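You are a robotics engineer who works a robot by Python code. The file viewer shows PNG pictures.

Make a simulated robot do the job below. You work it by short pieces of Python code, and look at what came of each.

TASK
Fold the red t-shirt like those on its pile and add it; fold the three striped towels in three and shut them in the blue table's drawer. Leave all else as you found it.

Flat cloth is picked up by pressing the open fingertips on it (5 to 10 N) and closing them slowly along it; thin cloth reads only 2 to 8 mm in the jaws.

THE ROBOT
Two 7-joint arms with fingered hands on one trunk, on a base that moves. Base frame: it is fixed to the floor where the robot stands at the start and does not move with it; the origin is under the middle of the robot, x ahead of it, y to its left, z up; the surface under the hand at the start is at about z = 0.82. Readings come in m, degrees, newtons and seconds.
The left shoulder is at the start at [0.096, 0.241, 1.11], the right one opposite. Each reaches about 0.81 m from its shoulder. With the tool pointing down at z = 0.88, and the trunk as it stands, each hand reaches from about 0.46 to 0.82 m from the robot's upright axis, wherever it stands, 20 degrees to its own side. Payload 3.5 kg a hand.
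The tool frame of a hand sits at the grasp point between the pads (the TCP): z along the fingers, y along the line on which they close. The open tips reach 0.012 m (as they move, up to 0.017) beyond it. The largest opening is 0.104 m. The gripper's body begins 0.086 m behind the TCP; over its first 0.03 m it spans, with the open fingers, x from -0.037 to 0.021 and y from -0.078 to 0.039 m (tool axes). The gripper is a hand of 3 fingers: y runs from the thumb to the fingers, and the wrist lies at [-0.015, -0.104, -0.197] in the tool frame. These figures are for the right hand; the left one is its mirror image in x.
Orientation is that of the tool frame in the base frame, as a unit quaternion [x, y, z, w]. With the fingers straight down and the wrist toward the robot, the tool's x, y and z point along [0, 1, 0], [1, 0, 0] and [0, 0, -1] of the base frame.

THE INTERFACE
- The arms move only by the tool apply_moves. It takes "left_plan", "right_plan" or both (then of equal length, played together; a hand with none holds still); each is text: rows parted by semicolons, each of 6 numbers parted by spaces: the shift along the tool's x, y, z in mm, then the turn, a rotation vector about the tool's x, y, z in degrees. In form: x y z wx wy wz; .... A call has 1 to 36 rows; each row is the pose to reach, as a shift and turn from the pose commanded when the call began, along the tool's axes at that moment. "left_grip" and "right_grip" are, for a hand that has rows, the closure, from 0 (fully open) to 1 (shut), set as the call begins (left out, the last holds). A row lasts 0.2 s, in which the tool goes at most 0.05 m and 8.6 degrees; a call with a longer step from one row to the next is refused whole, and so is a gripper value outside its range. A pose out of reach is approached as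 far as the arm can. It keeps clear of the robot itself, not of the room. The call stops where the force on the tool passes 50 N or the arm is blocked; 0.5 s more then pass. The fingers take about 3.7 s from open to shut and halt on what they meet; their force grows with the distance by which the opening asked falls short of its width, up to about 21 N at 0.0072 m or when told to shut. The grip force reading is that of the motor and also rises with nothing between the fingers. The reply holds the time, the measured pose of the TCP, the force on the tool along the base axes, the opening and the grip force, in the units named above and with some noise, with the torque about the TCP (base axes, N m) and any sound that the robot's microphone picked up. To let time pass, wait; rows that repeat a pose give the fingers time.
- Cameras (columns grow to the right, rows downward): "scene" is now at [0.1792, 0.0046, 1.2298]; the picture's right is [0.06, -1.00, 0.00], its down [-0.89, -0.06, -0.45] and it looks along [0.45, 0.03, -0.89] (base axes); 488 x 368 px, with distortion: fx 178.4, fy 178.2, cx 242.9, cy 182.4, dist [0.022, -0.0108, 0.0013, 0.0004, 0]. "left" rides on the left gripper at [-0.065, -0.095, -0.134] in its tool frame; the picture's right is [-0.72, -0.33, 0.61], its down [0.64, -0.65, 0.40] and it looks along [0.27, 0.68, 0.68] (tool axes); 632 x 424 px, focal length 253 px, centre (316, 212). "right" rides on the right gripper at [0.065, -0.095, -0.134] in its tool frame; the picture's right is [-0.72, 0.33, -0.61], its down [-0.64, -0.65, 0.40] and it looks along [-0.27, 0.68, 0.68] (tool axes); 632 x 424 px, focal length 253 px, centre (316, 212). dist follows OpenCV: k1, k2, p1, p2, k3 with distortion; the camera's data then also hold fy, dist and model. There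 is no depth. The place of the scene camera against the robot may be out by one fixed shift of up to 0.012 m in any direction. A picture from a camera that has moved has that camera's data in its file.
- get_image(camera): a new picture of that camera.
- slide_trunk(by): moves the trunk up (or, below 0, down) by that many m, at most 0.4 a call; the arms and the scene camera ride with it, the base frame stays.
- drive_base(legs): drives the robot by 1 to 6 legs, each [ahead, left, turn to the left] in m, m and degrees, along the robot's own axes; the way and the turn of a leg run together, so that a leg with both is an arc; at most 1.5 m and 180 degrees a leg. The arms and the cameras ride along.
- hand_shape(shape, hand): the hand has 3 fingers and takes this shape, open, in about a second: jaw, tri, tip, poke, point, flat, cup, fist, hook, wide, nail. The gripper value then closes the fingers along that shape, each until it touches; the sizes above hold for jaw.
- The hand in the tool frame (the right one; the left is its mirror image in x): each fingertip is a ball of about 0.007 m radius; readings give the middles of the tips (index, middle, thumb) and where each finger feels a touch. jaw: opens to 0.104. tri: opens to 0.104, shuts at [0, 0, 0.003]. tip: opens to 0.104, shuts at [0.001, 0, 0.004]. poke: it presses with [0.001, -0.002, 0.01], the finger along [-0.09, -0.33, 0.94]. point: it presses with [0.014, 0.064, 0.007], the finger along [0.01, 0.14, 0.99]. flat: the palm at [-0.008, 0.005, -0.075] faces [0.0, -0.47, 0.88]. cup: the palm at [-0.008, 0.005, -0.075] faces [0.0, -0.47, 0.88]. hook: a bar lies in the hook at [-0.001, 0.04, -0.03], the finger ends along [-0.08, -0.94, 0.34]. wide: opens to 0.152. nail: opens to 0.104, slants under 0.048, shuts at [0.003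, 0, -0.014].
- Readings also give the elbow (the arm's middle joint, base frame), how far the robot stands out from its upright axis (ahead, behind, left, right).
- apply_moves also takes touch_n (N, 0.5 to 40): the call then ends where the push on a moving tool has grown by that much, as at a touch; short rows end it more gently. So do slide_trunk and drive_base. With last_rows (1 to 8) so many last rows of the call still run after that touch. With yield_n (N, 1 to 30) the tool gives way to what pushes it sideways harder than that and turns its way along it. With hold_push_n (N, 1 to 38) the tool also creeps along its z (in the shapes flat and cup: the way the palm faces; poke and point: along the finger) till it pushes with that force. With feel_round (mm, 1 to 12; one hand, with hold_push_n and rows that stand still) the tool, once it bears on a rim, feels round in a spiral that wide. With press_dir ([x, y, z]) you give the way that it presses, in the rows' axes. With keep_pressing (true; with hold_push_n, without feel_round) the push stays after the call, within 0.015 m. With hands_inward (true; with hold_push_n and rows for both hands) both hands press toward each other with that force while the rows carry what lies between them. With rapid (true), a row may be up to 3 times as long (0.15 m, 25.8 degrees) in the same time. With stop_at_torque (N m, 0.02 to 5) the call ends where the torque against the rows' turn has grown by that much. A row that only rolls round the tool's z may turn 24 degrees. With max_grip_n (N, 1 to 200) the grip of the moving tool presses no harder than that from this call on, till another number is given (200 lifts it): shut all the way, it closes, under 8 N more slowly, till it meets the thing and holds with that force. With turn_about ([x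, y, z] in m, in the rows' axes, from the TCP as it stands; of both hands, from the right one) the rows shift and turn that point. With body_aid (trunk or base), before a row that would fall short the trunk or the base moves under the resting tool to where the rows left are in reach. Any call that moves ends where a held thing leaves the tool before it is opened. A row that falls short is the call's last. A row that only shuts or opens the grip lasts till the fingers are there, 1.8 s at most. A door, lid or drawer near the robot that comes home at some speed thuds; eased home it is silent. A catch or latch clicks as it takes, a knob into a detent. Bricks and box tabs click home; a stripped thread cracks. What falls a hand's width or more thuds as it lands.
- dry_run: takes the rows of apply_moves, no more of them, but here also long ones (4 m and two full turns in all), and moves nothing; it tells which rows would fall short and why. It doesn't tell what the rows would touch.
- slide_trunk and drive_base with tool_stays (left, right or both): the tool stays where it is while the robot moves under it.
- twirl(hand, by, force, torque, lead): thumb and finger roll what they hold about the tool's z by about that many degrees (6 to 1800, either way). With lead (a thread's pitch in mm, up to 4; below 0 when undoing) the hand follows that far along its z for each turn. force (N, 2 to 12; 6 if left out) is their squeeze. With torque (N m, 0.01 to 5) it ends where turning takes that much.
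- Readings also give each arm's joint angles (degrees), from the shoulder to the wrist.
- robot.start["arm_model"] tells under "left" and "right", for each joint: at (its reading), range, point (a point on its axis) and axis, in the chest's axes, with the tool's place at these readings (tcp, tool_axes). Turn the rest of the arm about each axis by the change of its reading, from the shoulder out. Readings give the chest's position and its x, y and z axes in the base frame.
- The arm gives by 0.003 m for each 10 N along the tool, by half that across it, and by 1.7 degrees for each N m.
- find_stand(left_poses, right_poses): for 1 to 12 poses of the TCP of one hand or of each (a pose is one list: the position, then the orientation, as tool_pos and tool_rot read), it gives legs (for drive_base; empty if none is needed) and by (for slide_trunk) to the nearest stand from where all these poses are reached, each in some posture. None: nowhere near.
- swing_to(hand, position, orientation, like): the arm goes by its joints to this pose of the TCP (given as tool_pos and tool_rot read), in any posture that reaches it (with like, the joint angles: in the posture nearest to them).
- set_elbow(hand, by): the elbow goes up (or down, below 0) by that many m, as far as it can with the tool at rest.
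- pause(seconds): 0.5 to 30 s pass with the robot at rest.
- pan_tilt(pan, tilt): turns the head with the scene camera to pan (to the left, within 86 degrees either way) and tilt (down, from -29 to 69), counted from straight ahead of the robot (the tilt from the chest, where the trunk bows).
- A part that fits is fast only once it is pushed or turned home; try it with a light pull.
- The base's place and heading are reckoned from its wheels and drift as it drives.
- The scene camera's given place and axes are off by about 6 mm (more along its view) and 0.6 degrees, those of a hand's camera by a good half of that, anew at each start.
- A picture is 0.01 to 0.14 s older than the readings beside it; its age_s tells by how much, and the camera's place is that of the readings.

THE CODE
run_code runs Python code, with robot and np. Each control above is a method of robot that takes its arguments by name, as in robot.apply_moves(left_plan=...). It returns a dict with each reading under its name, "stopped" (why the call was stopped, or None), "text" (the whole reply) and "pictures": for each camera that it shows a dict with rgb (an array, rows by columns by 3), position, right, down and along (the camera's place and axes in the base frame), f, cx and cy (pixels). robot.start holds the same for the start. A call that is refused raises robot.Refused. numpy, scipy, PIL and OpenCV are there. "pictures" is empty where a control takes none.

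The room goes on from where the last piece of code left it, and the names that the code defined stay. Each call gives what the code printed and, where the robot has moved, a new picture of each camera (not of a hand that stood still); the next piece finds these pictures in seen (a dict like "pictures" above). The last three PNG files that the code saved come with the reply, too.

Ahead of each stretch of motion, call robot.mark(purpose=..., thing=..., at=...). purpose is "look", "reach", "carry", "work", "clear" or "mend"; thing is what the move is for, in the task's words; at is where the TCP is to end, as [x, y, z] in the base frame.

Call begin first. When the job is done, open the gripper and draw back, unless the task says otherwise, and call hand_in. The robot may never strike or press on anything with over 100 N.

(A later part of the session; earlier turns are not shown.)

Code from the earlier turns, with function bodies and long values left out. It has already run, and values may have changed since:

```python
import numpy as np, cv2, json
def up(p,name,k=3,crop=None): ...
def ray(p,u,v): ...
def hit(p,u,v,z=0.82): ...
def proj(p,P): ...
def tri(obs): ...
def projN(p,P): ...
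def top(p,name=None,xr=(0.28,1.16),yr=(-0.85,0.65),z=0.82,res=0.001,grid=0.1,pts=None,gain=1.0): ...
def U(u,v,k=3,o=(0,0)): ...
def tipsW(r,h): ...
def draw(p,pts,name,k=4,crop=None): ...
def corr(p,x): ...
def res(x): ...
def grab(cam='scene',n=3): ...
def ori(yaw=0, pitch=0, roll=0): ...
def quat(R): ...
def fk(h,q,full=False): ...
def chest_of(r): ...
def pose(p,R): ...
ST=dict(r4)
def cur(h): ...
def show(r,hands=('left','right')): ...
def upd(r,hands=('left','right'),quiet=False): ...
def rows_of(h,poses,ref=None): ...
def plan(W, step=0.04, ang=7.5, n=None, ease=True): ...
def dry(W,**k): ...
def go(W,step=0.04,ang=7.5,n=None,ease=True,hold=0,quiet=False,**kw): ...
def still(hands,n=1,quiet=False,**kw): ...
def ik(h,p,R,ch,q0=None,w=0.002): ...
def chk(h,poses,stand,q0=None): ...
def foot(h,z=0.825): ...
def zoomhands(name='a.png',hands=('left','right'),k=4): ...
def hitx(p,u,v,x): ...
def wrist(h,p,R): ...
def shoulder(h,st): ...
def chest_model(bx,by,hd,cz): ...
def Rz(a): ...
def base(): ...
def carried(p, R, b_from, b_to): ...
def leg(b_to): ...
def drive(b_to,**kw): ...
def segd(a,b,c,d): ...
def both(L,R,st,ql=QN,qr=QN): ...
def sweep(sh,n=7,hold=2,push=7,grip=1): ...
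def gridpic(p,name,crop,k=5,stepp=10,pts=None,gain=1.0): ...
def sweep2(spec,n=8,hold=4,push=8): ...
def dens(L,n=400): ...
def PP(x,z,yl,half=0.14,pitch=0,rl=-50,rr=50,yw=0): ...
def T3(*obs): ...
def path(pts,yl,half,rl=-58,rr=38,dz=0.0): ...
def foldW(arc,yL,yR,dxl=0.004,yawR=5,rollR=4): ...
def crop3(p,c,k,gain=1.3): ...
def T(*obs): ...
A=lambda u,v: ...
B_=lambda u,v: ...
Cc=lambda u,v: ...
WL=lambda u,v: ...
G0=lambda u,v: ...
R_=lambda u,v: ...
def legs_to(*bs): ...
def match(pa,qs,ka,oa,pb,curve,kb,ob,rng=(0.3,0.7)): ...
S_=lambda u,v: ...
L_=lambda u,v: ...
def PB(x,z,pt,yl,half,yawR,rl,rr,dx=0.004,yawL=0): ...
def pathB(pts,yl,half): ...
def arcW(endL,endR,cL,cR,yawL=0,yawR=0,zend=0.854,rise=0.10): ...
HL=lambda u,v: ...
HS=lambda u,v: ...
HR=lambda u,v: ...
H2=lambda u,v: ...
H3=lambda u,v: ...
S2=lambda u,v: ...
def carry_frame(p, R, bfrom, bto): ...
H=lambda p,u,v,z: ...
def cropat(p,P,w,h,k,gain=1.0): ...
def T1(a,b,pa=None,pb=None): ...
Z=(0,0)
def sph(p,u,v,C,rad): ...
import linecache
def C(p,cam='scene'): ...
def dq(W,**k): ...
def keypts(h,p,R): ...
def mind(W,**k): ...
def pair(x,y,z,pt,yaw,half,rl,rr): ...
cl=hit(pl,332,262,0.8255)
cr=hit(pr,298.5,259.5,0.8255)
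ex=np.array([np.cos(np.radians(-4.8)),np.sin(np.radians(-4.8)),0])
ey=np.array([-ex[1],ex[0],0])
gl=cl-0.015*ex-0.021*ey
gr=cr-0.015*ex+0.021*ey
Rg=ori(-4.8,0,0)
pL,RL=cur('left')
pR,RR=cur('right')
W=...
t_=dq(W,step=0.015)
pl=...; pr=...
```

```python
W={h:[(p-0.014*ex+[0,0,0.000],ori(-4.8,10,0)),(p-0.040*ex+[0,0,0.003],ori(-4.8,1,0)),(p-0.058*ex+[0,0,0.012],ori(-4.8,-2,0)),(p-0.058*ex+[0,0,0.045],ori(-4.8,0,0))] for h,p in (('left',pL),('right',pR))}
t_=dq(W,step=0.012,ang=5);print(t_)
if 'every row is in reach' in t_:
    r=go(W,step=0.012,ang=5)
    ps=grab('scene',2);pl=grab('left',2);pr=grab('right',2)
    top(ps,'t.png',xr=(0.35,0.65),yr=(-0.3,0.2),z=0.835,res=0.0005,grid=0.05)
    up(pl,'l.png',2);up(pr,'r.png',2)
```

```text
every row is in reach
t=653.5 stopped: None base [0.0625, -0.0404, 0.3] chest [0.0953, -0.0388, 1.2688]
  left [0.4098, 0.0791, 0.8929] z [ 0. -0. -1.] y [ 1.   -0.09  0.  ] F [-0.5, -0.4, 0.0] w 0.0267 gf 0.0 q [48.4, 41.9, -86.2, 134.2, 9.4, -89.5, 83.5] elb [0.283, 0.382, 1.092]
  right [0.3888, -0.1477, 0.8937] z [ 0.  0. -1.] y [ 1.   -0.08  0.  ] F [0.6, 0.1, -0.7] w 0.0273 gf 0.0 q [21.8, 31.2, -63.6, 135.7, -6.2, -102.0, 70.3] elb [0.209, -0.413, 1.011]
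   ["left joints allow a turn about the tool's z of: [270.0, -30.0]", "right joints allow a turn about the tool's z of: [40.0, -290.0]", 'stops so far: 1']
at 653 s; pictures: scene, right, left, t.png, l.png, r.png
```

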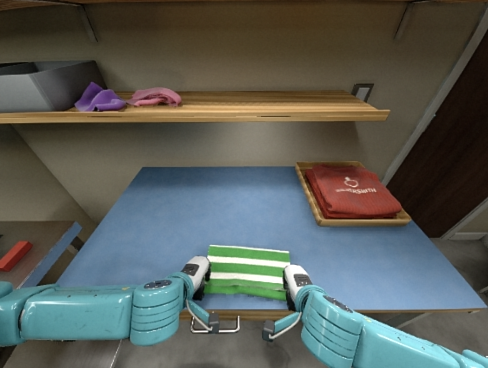

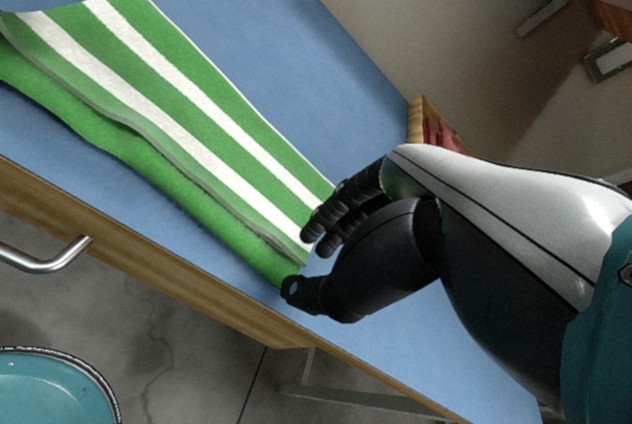

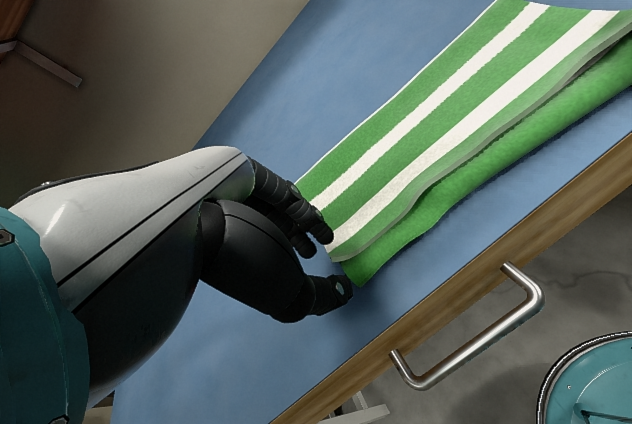

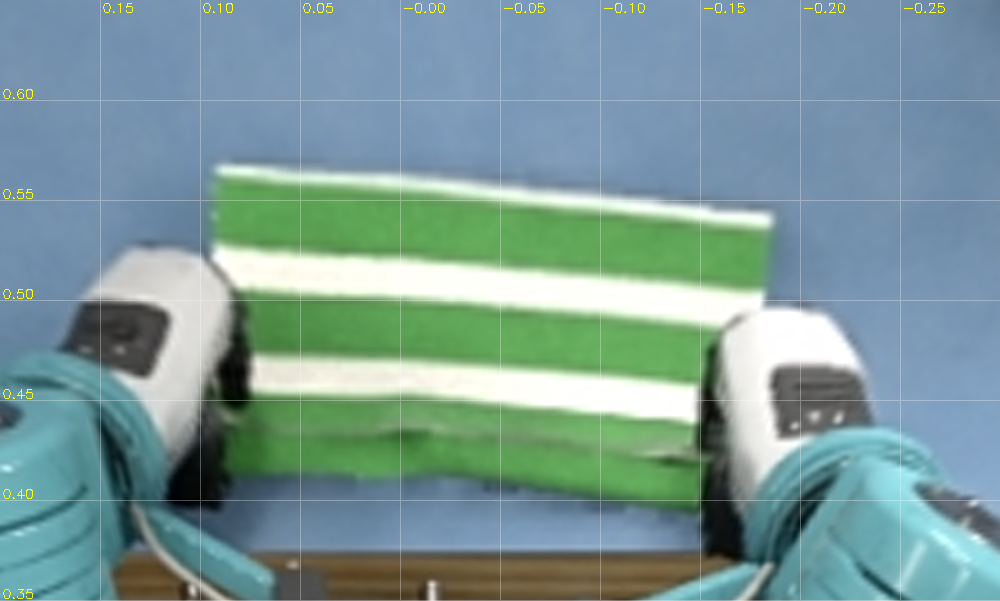

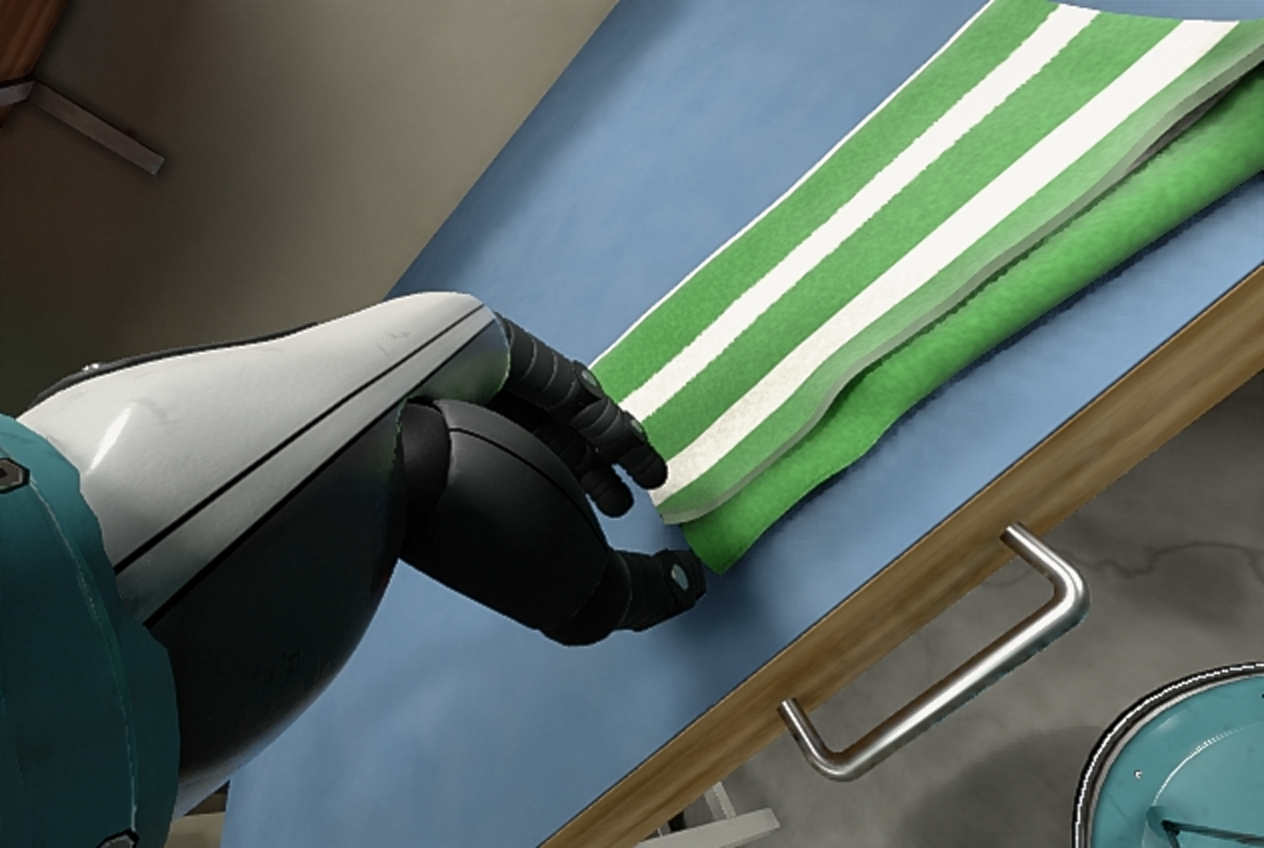

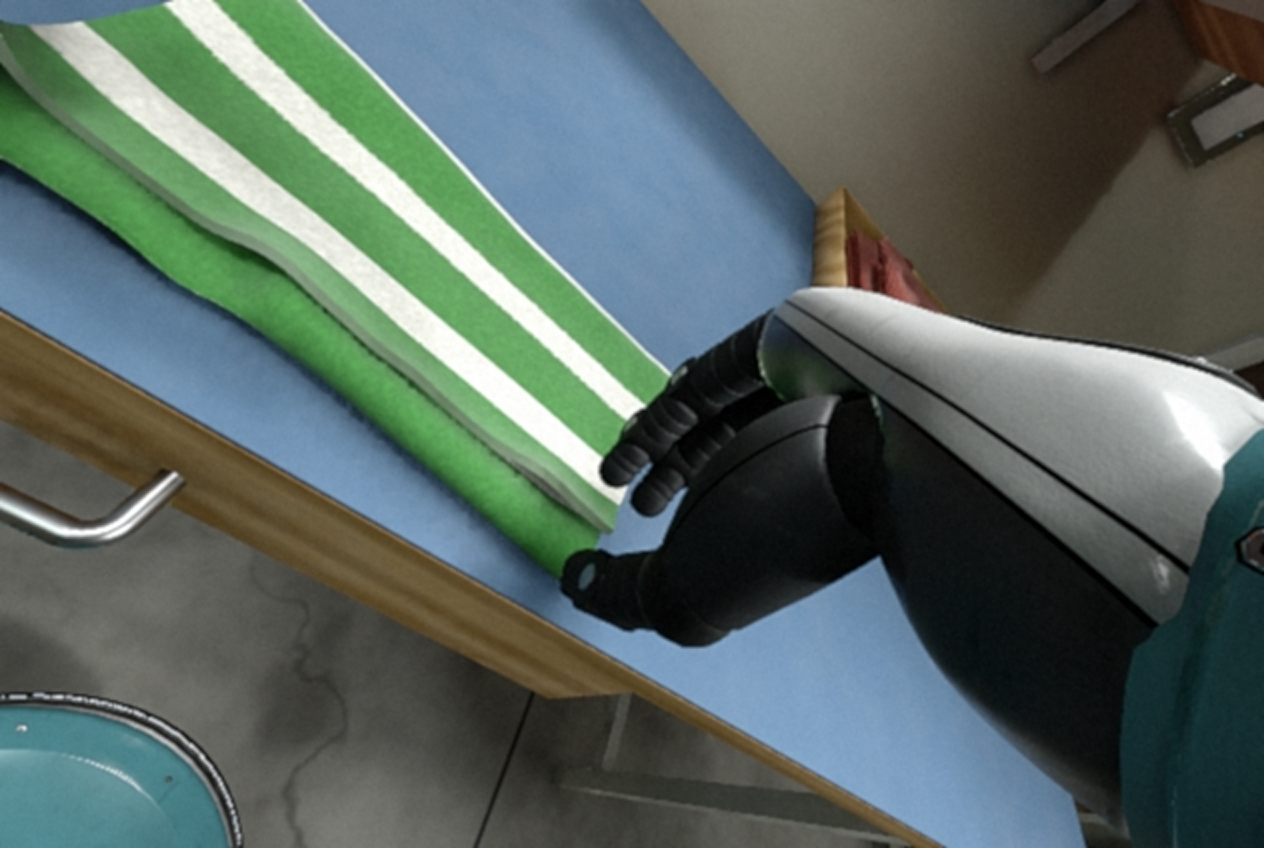

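```python
GP_L,GP_R,GP_S=pl,pr,ps
keys=[k for k in linecache.cache if k.startswith('code')]
idx=[k for k in keys if 'yield_n' in ''.join(linecache.getlines(k)) and int(k[4:])<200]
print(idx)
n0=int(idx[0][4:])
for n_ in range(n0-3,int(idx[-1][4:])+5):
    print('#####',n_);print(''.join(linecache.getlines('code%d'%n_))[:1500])
print('bar',T((pl,838,772,2,Z),(ps,192.5,331,1,Z)),T((pl,1080,600,2,Z),(ps,238,331,1,Z),(pr,92,535,2,Z)))
```

```text
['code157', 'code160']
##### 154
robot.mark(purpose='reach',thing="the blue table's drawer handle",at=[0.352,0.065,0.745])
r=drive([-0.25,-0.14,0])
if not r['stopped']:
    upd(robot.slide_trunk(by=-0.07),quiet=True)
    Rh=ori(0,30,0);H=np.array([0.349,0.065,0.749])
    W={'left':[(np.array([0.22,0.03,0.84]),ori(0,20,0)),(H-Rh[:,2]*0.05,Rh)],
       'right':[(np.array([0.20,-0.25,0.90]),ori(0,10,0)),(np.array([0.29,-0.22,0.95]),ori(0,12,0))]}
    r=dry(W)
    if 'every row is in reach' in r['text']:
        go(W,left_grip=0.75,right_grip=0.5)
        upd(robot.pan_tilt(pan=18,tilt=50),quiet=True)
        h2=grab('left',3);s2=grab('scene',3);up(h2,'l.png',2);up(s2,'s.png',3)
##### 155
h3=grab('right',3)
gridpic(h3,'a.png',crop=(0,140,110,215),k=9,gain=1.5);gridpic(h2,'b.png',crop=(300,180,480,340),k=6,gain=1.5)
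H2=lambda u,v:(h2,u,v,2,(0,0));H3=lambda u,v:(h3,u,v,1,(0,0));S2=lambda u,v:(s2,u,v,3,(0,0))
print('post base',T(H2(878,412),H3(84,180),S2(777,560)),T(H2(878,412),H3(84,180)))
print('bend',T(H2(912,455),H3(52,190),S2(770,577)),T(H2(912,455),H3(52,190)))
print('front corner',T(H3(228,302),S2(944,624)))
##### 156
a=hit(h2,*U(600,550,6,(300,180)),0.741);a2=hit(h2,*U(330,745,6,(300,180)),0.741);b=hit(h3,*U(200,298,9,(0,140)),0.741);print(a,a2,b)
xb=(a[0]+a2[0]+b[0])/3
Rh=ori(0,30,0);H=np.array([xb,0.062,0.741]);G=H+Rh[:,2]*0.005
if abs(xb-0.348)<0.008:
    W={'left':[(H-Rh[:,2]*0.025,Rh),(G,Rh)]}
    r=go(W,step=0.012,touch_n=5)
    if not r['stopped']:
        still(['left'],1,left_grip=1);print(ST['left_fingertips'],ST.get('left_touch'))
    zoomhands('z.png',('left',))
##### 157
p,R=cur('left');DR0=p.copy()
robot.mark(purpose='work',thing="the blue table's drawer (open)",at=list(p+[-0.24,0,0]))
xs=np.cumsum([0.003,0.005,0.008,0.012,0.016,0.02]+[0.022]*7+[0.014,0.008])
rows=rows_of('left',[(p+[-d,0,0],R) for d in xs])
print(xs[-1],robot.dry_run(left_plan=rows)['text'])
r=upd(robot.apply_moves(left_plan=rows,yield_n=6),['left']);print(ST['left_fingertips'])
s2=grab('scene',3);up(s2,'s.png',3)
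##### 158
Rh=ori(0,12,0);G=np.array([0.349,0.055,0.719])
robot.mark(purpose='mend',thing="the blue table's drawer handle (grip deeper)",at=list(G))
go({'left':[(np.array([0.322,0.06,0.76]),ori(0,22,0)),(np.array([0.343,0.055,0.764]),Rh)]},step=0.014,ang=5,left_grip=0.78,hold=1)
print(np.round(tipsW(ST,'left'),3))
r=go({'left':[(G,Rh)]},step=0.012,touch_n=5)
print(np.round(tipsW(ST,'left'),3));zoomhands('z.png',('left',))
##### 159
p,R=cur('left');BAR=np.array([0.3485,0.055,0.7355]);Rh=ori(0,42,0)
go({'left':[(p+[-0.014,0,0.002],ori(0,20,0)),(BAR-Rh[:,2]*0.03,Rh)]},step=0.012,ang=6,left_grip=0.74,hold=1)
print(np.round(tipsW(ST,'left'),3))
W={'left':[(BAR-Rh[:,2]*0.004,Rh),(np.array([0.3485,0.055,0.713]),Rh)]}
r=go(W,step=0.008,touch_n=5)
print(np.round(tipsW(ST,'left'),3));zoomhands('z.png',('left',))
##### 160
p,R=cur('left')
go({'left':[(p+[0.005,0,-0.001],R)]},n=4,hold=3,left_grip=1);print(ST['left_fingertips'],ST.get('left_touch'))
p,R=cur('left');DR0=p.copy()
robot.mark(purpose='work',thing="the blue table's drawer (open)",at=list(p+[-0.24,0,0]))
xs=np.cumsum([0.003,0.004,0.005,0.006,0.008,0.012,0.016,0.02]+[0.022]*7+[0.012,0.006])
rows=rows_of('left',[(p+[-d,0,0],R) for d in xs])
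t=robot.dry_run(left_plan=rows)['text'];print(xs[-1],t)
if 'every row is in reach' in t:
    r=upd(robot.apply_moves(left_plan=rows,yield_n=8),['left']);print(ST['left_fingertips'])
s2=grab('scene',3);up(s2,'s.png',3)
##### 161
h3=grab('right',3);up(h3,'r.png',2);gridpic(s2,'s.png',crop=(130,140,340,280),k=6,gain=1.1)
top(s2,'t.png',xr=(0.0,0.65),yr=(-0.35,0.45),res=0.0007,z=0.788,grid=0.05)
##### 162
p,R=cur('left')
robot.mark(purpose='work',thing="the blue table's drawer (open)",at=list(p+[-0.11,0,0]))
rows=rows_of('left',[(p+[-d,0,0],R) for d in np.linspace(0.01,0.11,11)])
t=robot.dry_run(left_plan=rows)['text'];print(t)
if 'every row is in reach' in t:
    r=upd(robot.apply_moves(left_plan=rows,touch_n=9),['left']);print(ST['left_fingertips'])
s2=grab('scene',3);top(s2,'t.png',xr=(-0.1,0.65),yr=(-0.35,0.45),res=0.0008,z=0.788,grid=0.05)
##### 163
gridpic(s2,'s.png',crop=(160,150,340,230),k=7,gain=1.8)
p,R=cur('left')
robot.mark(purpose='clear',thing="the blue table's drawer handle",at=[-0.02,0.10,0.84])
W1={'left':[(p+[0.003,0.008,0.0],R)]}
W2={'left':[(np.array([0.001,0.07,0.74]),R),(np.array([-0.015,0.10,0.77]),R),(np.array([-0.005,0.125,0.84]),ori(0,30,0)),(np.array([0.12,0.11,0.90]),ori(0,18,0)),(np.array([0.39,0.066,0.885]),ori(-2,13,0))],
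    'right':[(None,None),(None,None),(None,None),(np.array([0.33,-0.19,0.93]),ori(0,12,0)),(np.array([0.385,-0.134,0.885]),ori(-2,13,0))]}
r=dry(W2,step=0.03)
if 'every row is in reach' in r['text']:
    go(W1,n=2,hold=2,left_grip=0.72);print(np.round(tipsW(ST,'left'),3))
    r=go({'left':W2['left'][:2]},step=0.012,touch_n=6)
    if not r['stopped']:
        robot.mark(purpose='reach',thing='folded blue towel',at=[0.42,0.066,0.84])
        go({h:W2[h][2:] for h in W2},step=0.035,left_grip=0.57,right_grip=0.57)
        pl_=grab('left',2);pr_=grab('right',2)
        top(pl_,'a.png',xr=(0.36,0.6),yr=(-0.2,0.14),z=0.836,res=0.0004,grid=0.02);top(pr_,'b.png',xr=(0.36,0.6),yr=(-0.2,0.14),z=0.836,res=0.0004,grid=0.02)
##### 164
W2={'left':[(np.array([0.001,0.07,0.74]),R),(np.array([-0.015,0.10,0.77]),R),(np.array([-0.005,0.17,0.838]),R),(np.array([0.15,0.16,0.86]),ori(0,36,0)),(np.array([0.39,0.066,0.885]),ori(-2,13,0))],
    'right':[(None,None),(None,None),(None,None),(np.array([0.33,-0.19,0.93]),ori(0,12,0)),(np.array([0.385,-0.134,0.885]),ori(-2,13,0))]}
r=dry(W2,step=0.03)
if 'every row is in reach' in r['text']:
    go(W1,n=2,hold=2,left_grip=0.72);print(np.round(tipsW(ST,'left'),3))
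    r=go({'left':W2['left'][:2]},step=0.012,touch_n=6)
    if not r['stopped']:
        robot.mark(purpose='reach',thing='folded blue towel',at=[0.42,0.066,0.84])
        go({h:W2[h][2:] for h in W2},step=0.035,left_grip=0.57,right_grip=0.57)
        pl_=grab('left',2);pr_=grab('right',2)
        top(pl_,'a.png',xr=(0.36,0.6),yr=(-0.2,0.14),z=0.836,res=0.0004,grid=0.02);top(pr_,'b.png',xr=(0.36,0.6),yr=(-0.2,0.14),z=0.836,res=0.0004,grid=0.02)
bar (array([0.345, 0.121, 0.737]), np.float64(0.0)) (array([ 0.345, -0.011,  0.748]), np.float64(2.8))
at 653 s; pictures: none, as the robot has not moved
```

```python
robot.mark(purpose='reach',thing="blue table's drawer handle",at=[0.347,0.08,0.713])
r=drive([-0.25,-0.14,0])
if not r['stopped']:
    upd(robot.slide_trunk(by=-0.07),quiet=True)
    upd(robot.pan_tilt(pan=18,tilt=50),quiet=True)
    Rh=ori(0,42,0);BAR=np.array([0.346,0.08,0.7355])
    W={'left':[(np.array([0.22,0.04,0.81]),ori(0,24,0)),(BAR-Rh[:,2]*0.045,Rh)],
       'right':[(np.array([0.20,-0.23,0.885]),ori(-3,8,0)),(np.array([0.31,-0.20,0.92]),ori(-4,12,0))]}
    t_=dq(W);print(t_,mind(W))
    if 'every row is in reach' in t_:
        go(W,left_grip=0.74,right_grip=0.57)
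        h2=grab('left',3);s2=grab('scene',3);h3=grab('right',3);up(h2,'l.png',2);gridpic(s2,'s.png',(180,130,340,230),k=7,gain=1.2)
```

```text
t=655.9 stopped: None base [-0.2489, -0.1404, 0.4] chest [-0.2178, -0.1414, 1.2688]
  left [0.0966, -0.0242, 0.8932] z [ 0. -0. -1.] y [ 1.   -0.09  0.  ] F [-0.3, -0.4, 0.4] w 0.0267 gf 0.0 q [48.4, 41.8, -86.2, 134.2, 9.4, -89.6, 83.5] elb [-0.029, 0.279, 1.092]
  right [0.0758, -0.2505, 0.8937] z [ 0.  0. -1.] y [ 1.   -0.08  0.  ] F [0.1, 0.9, -0.1] w 0.0273 gf 0.0 q [21.8, 31.1, -63.6, 135.7, -6.2, -102.0, 70.3] elb [-0.104, -0.516, 1.011]
   ['stops so far: 1']
every row is in reach ((np.float64(0.108), 0, (np.int64(0), np.int64(0))), np.float64(0.236), np.float64(0.318))
t=660.5 stopped: None base [-0.2494, -0.1406, 0.4] chest [-0.1995, -0.1414, 1.1988]
  left [0.3162, 0.0802, 0.7688] z [ 0.67  0.01 -0.74] y [ 0.74 -0.    0.67] F [-0.3, -1.0, 1.2] w 0.0273 gf 0.1 q [15.6, 29.6, -39.7, 89.4, -60.2, -33.6, 95.5] elb [-0.122, 0.232, 0.93]
  right [0.3101, -0.1997, 0.921] z [ 0.2  -0.02 -0.98] y [ 0.98 -0.07  0.21] F [-0.1, 0.4, 0.1] w 0.0448 gf 0.2 q [43.6, 7.6, -44.1, 104.2, -5.8, -91.9, 47.2] elb [0.015, -0.402, 0.964]
   ["left joints allow a turn about the tool's z of: [310.0, -90.0]", "right joints allow a turn about the tool's z of: [60.0, -170.0]", 'stops so far: 1']
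at 661 s; pictures: scene, right, left, l.png, s.png
```

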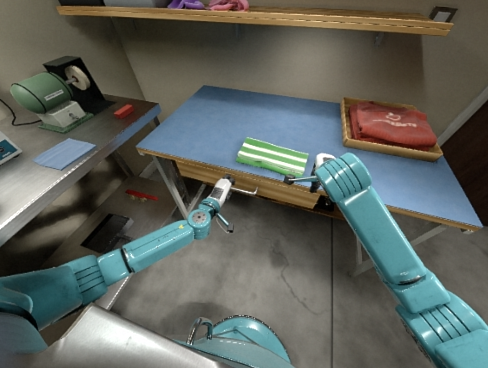

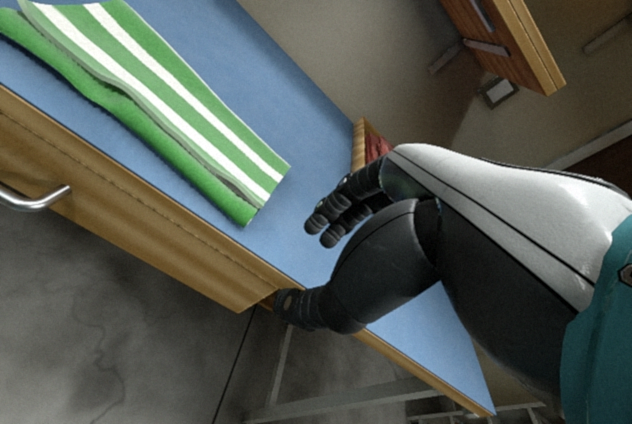

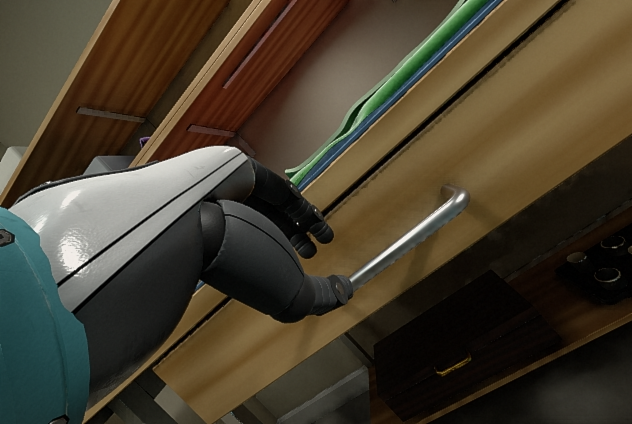

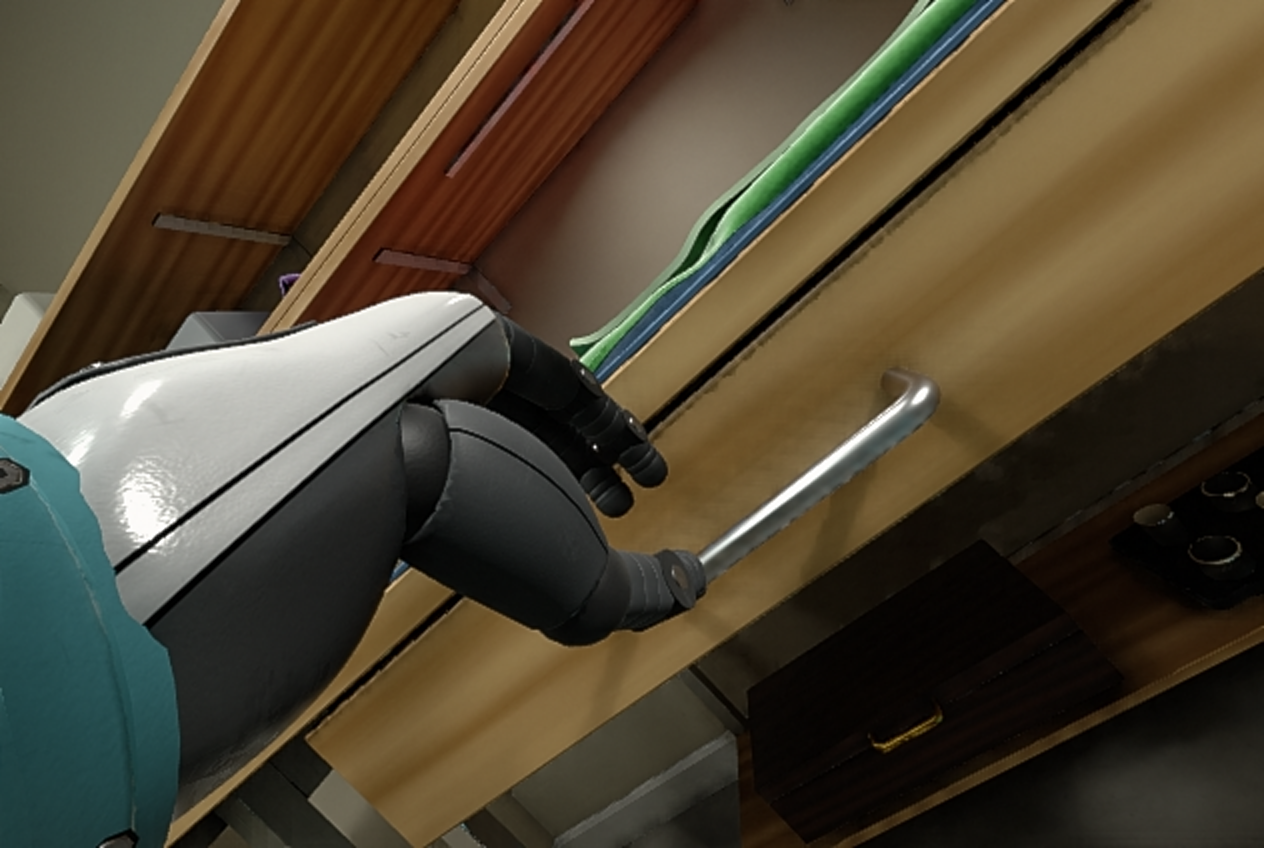

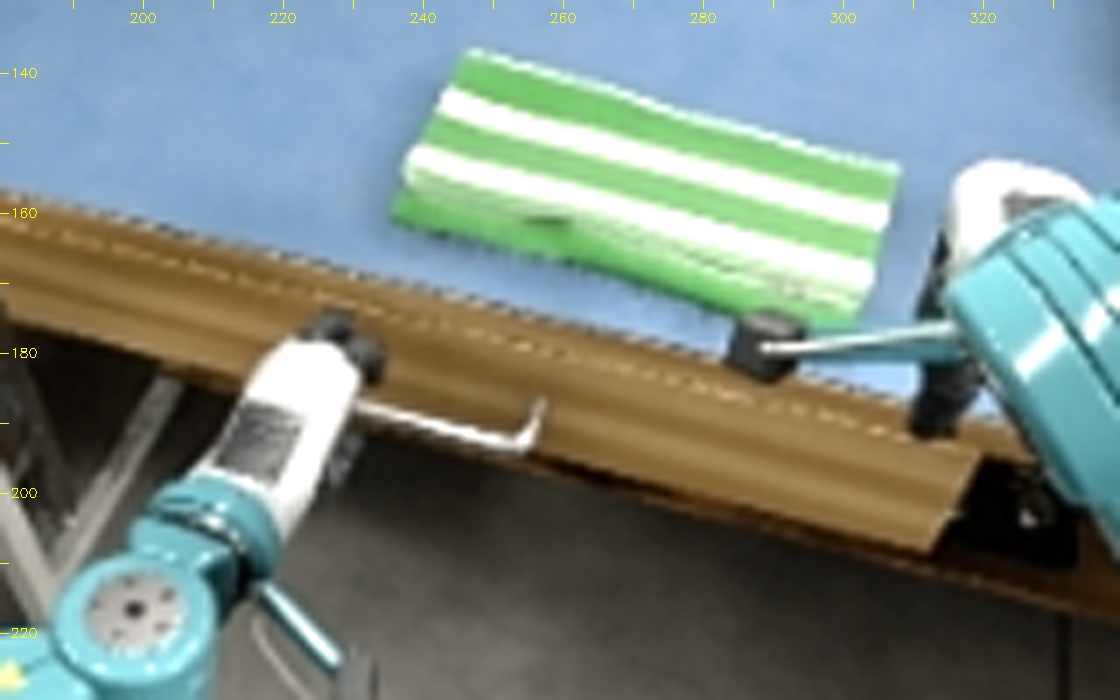

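```python
print('post base',T((h2,895,381,2,Z),(h3,68,189,1,Z),(s2,256.8,187,1,Z)))
print('bend',T((h2,924,400,2,Z),(h3,34,206,1,Z),(s2,254.3,193,1,Z)))
for uv in [(720,556),(800,497),(870,445)]: print(np.round(hit(h2,*U(*uv,2),0.7355),3),np.round(hit(h2,*U(*uv,2),0.741),3))
print(np.round(hit(h3,3,194,0.7355),3),np.round(hit(h3,3,194,0.741),3),np.round(hit(s2,240,189.7,0.7355),3))
print('edge',np.round(hit(h3,100,151,0.8205),3))
```

```text
post base (array([ 0.38 , -0.015,  0.738]), np.float64(1.6))
bend (array([ 0.348, -0.013,  0.737]), np.float64(2.5))
[0.346 0.079 0.736] [0.332 0.074 0.741]
[0.346 0.04  0.736] [0.332 0.038 0.741]
[0.346 0.009 0.736] [0.332 0.009 0.741]
[0.346 0.011 0.736] [0.343 0.008 0.741] [0.346 0.048 0.736]
edge [ 0.375 -0.032  0.82 ]
at 661 s; pictures: none, as the robot has not moved
```

```python
W={'left':[(BAR-Rh[:,2]*0.025,Rh),(BAR-Rh[:,2]*0.004,Rh),(np.array([0.346,0.08,0.713]),Rh)]}
r=go(W,step=0.008,touch_n=6)
print(np.round(tipsW(ST,'left'),3))
if not r['stopped']:
    p,R=cur('left')
    go({'left':[(p+[0.005,0,-0.001],R)]},n=4,hold=3,left_grip=1);print(ST['left_fingertips'],ST.get('left_touch'))
zoomhands('z.png',('left',))
```

```text
t=663.7 stopped: None base [-0.2493, -0.1406, 0.4] chest [-0.1995, -0.1415, 1.1988]
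  left [0.3455, 0.0799, 0.7134] z [ 0.67 -0.   -0.74] y [ 0.74 -0.    0.67] F [0.3, -1.2, 1.4] w 0.0273 gf 0.0 q [22.0, 22.1, -41.3, 67.2, -83.3, -28.3, 119.9] elb [-0.089, 0.195, 0.924]
   ["left joints allow a turn about the tool's z of: [110.0, -300.0]", 'stops so far: 1']
[[0.363 0.074 0.725]
 [0.362 0.09  0.724]
 [0.331 0.08  0.697]]
t=665.6 stopped: None base [-0.2493, -0.1406, 0.4] chest [-0.1994, -0.1415, 1.1988]
  left [0.3515, 0.08, 0.7125] z [ 0.67 -0.   -0.74] y [ 0.74 -0.    0.67] F [2.5, -1.0, 2.8] w 0.0008 gf 12.4 q [23.1, 21.6, -41.6, 65.4, -84.1, -28.0, 121.1] elb [-0.083, 0.192, 0.925]
   ['left_mean force: [1.48, -0.81, 2.52]', 'left_touch: [[-0.0081, 0.0131, -0.0201], -, -]', 'right_mean force: [-0.64, 0.62, 0.24]', "left joints allow a turn about the tool's z of: [110.0, -300.0]", 'stops so far: 1']
[[-0.0064, 0.007, 0.003], [0.0112, 0.0027, 0.0014], [0.0001, -0.0008, 0.0014]] [[-0.0081, 0.0131, -0.0201], None, None]
at 666 s; pictures: scene, left, z.png
```

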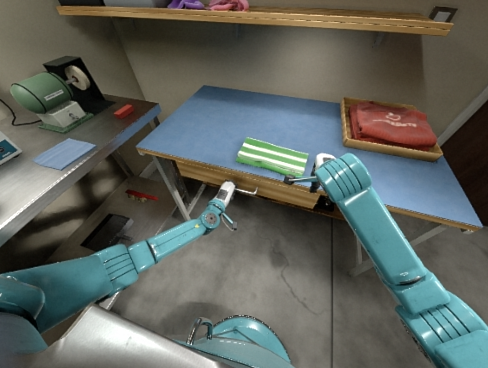

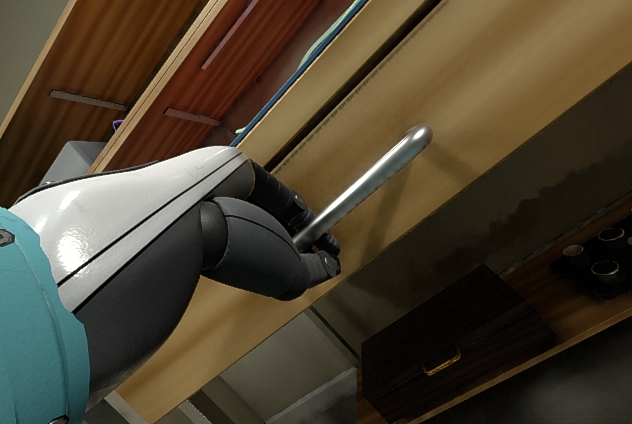

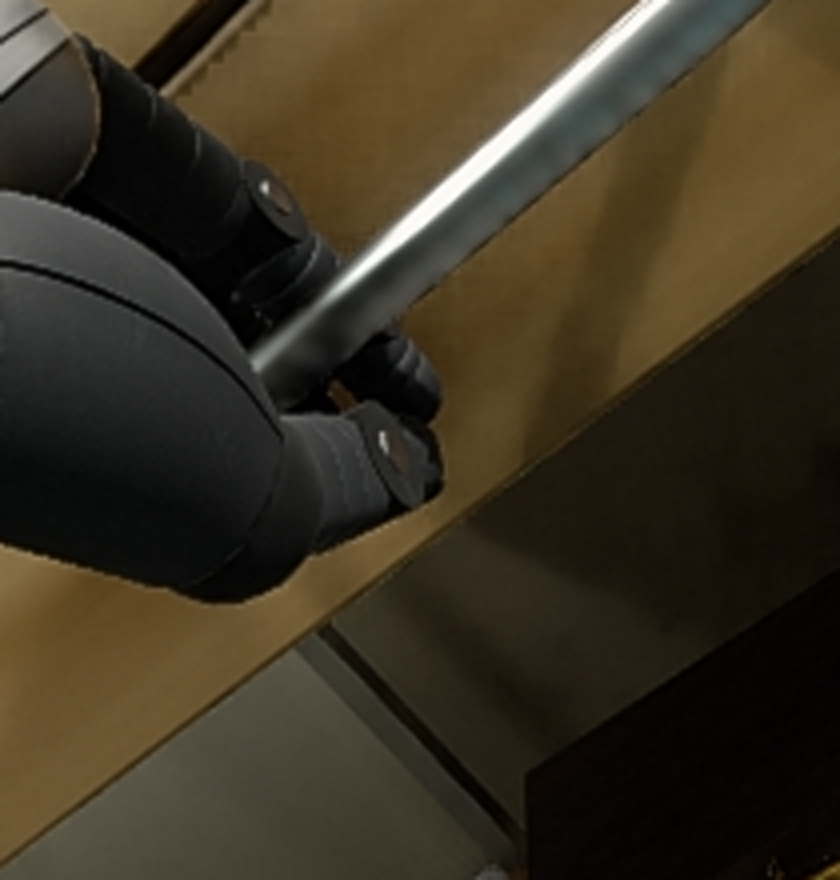

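```python
p,R=cur('left');DR0=p.copy()
robot.mark(purpose='work',thing="blue table's drawer (open)",at=list(p+[-0.34,0,0]))
xs=np.cumsum([0.003,0.004,0.005,0.006,0.008,0.012,0.016,0.02]+[0.0223]*11+[0.014,0.007])
rows=rows_of('left',[(p+[-d_,0,0],R) for d_ in xs])
t_=robot.dry_run(left_plan=rows)['text'];print(xs[-1],t_)
if 'every row is in reach' in t_:
    r=upd(robot.apply_moves(left_plan=rows,yield_n=8),['left']);print(ST['left_fingertips'])
s2=grab('scene',3);up(s2,'s.png',3)
top(s2,'t.png',xr=(0.0,0.5),yr=(-0.28,0.42),z=0.722,res=0.0006,grid=0.05)
```

```text
0.34029999999999994 every row is in reach
left fingertips at the last pose, as now bent (base frame): [[0.018, 0.073, 0.715], [0.014, 0.09, 0.713], [0.011, 0.079, 0.711]]
t=670.2 stopped: None base [-0.2493, -0.1406, 0.4] chest [-0.1988, -0.1413, 1.1988]
  left [0.0162, 0.0812, 0.7138] z [ 0.67 -0.   -0.74] y [0.74 0.01 0.67] F [12.2, 2.0, 5.9] w 0.0005 gf 20.9 q [-25.9, 39.0, -45.9, 103.0, -102.7, -58.5, 126.9] elb [-0.301, 0.273, 0.979]
   ['left_touch: [[-0.0118, 0.016, -0.0167], [0.01, 0.0149, -0.016], -]', "left joints allow a turn about the tool's z of: [80.0, -130.0]", 'stops so far: 1']
[[-0.0103, 0.0103, 0.0044], [0.0099, 0.0009, 0.0003], [-0.0013, 0.0067, -0.0028]]
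at 670 s; pictures: scene, left, s.png, t.png
```

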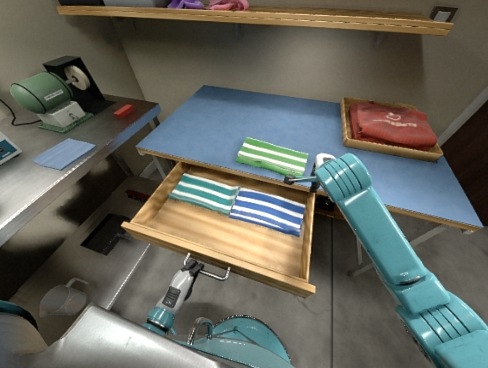

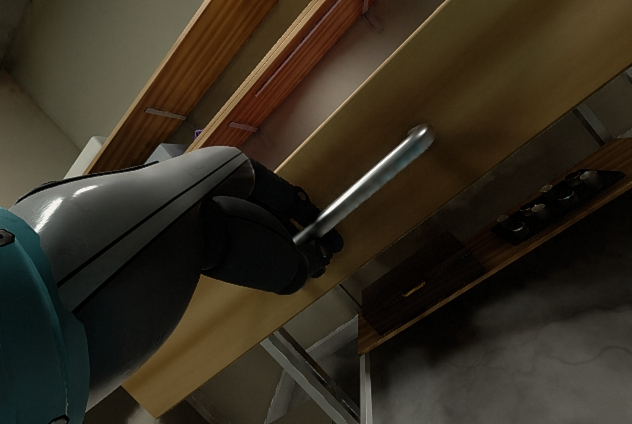

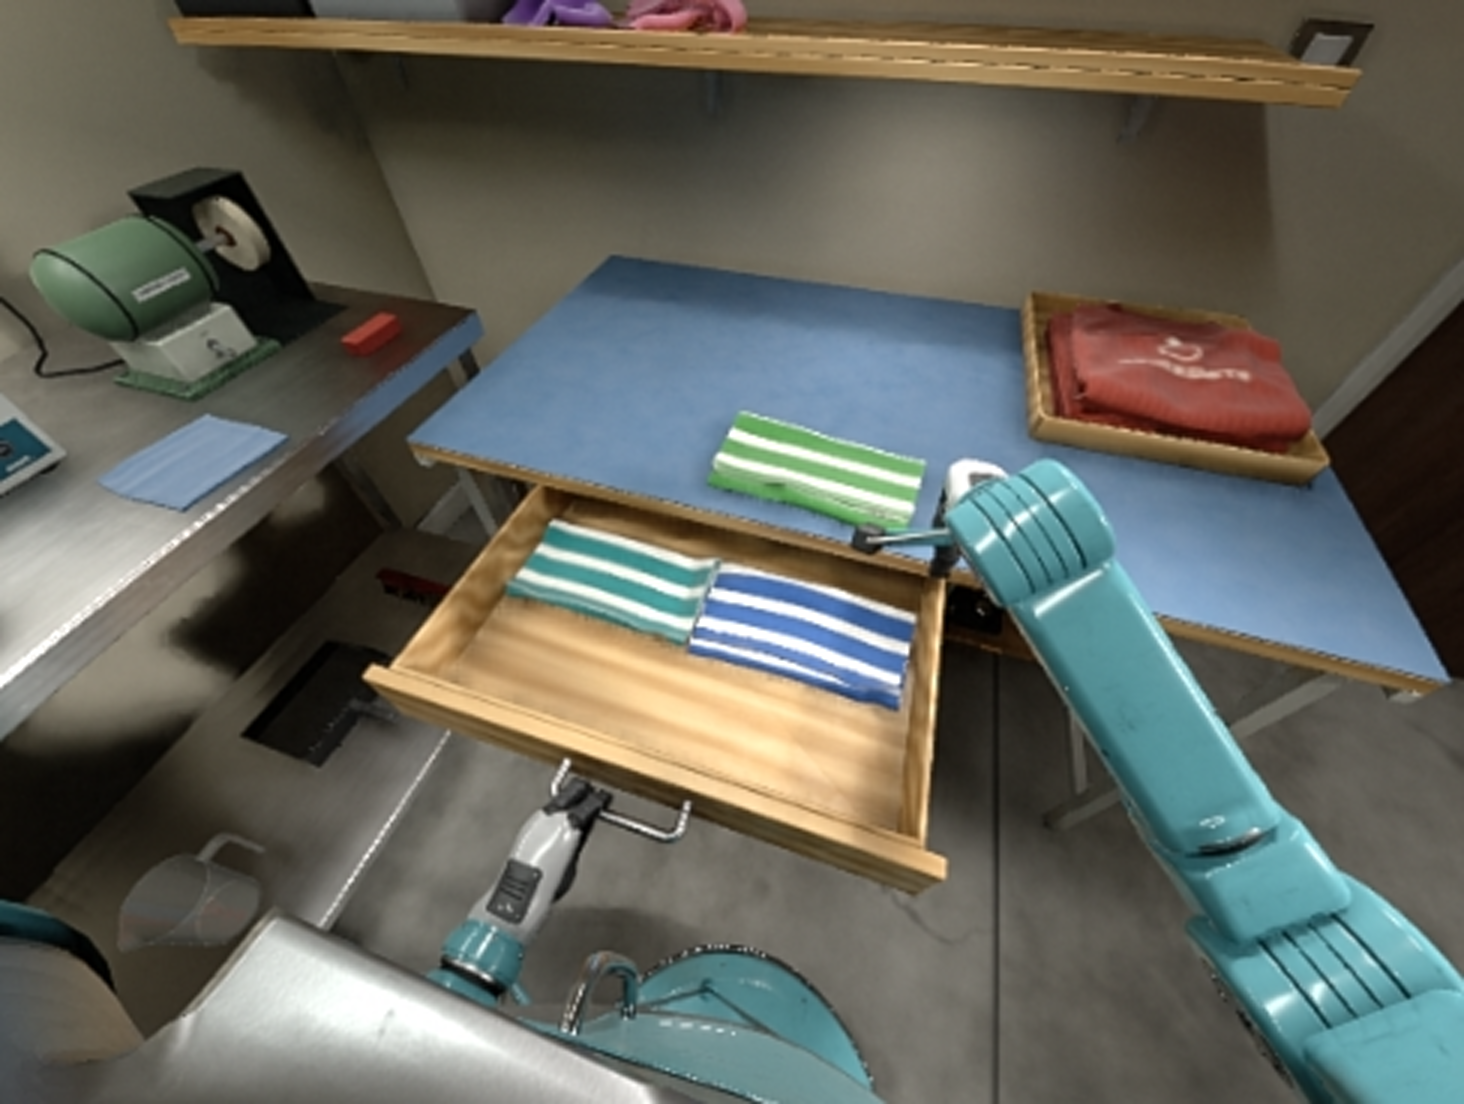

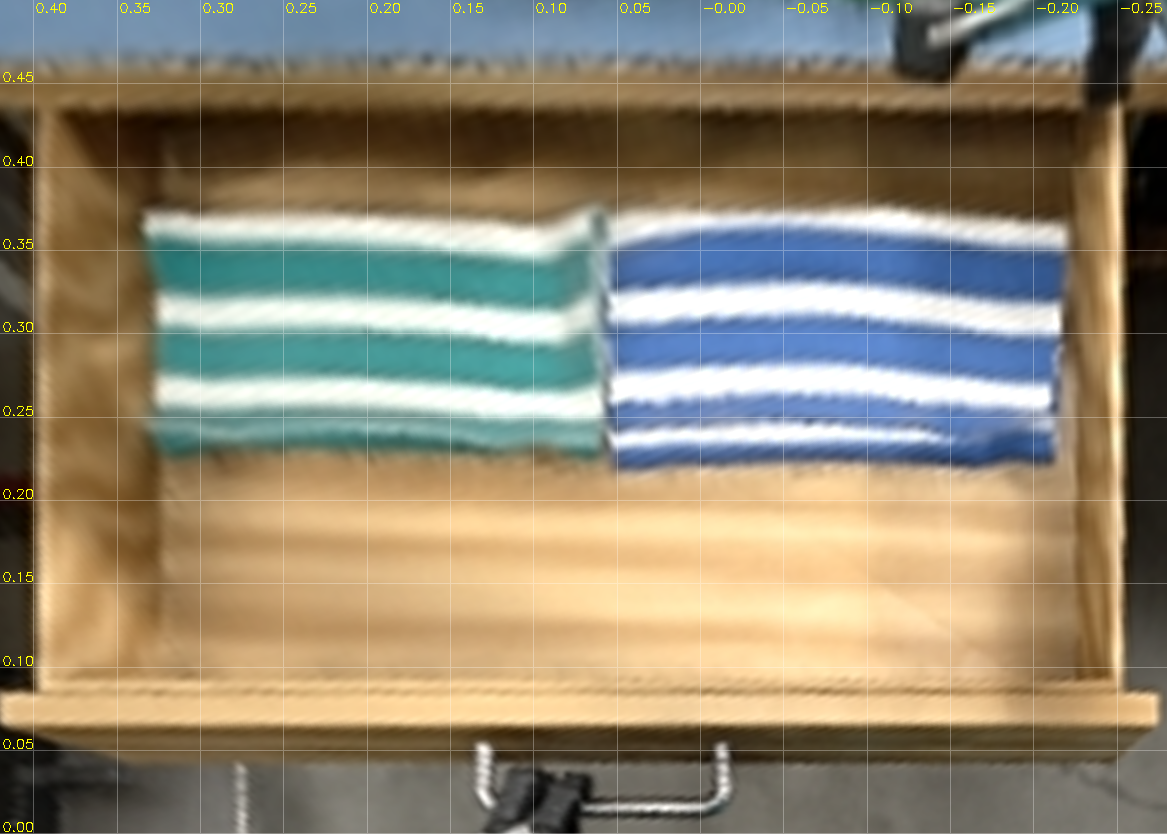

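```python
p,R=cur('left')
robot.mark(purpose='clear',thing="blue table's drawer handle",at=[0.007,0.17,0.838])
Rg=ori(-4.5,13,0)
W1={'left':[(p+[0.002,0,0.0],R)]}
W2={'left':[(np.array([0.014,0.082,0.741]),R),(np.array([-0.002,0.10,0.771]),R),(np.array([0.008,0.17,0.838]),R),(np.array([0.16,0.16,0.86]),ori(0,36,0)),(np.array([0.398,0.058,0.885]),Rg)],
    'right':[(None,None),(None,None),(None,None),(np.array([0.335,-0.185,0.91]),ori(-4,12,0)),(np.array([0.383,-0.142,0.885]),Rg)]}
t_=dq(W2,step=0.03);print(t_)
if 'every row is in reach' in t_:
    go(W1,n=2,hold=2,left_grip=0.72);print(np.round(tipsW(ST,'left'),3))
    r=go({'left':W2['left'][:2]},step=0.012,touch_n=6)
    if not r['stopped']:
        robot.mark(purpose='reach',thing='green striped towel',at=[0.43,0.057,0.838])
        go({h:W2[h][2:] for h in W2},step=0.035,left_grip=0.57,right_grip=0.57)
        pl=grab('left',2);pr=grab('right',2);up(pl,'l.png',2);up(pr,'r.png',2)
```

```text
every row is in reach
t=673.6 stopped: None base [-0.2493, -0.1406, 0.4] chest [-0.1996, -0.1414, 1.1988]
  left [0.0126, 0.0793, 0.7121] z [ 0.67 -0.   -0.74] y [0.74 0.   0.67] F [0.0, -1.1, 1.5] w 0.0281 gf 0.1 q [-26.0, 38.9, -46.3, 102.6, -103.2, -58.7, 127.1] elb [-0.302, 0.272, 0.979]
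   ['left_mean force: [0.04, -0.91, 1.38]', 'right_mean force: [-0.35, 0.59, -0.15]', "left joints allow a turn about the tool's z of: [80.0, -130.0]", 'stops so far: 1']
[[ 0.031  0.073  0.724]
 [ 0.032  0.09   0.724]
 [-0.003  0.08   0.695]]
t=676.9 stopped: None base [-0.2493, -0.1406, 0.4] chest [-0.1996, -0.1414, 1.1988]
  left [-0.0017, 0.1, 0.7708] z [ 0.67  0.   -0.74] y [0.74 0.01 0.67] F [0.0, -1.3, 1.3] w 0.0281 gf 0.1 q [-34.8, 47.7, -42.7, 117.5, -99.3, -61.0, 121.5] elb [-0.312, 0.309, 1.021]
   ["left joints allow a turn about the tool's z of: [90.0, -90.0]", 'stops so far: 1']
t=680.5 stopped: None base [-0.2494, -0.1405, 0.4] chest [-0.1998, -0.1412, 1.1993]
  left [0.3979, 0.0563, 0.8861] z [ 0.22 -0.02 -0.97] y [ 0.97 -0.08  0.23] F [-0.3, -0.3, 1.4] w 0.0408 gf 0.0 q [54.3, 32.5, -50.4, 88.1, 22.9, -58.7, 41.3] elb [0.025, 0.243, 1.027]
  right [0.3837, -0.1413, 0.8853] z [ 0.23 -0.01 -0.97] y [ 0.97 -0.08  0.23] F [-0.7, 0.5, 0.6] w 0.0448 gf 0.1 q [54.5, -1.5, -51.3, 73.6, -5.7, -75.6, 56.1] elb [0.053, -0.351, 1.004]
   ["left joints allow a turn about the tool's z of: [90.0, -110.0]", "right joints allow a turn about the tool's z of: [50.0, -100.0]", 'stops so far: 1']
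at 680 s; pictures: scene, right, left, l.png, r.png
```

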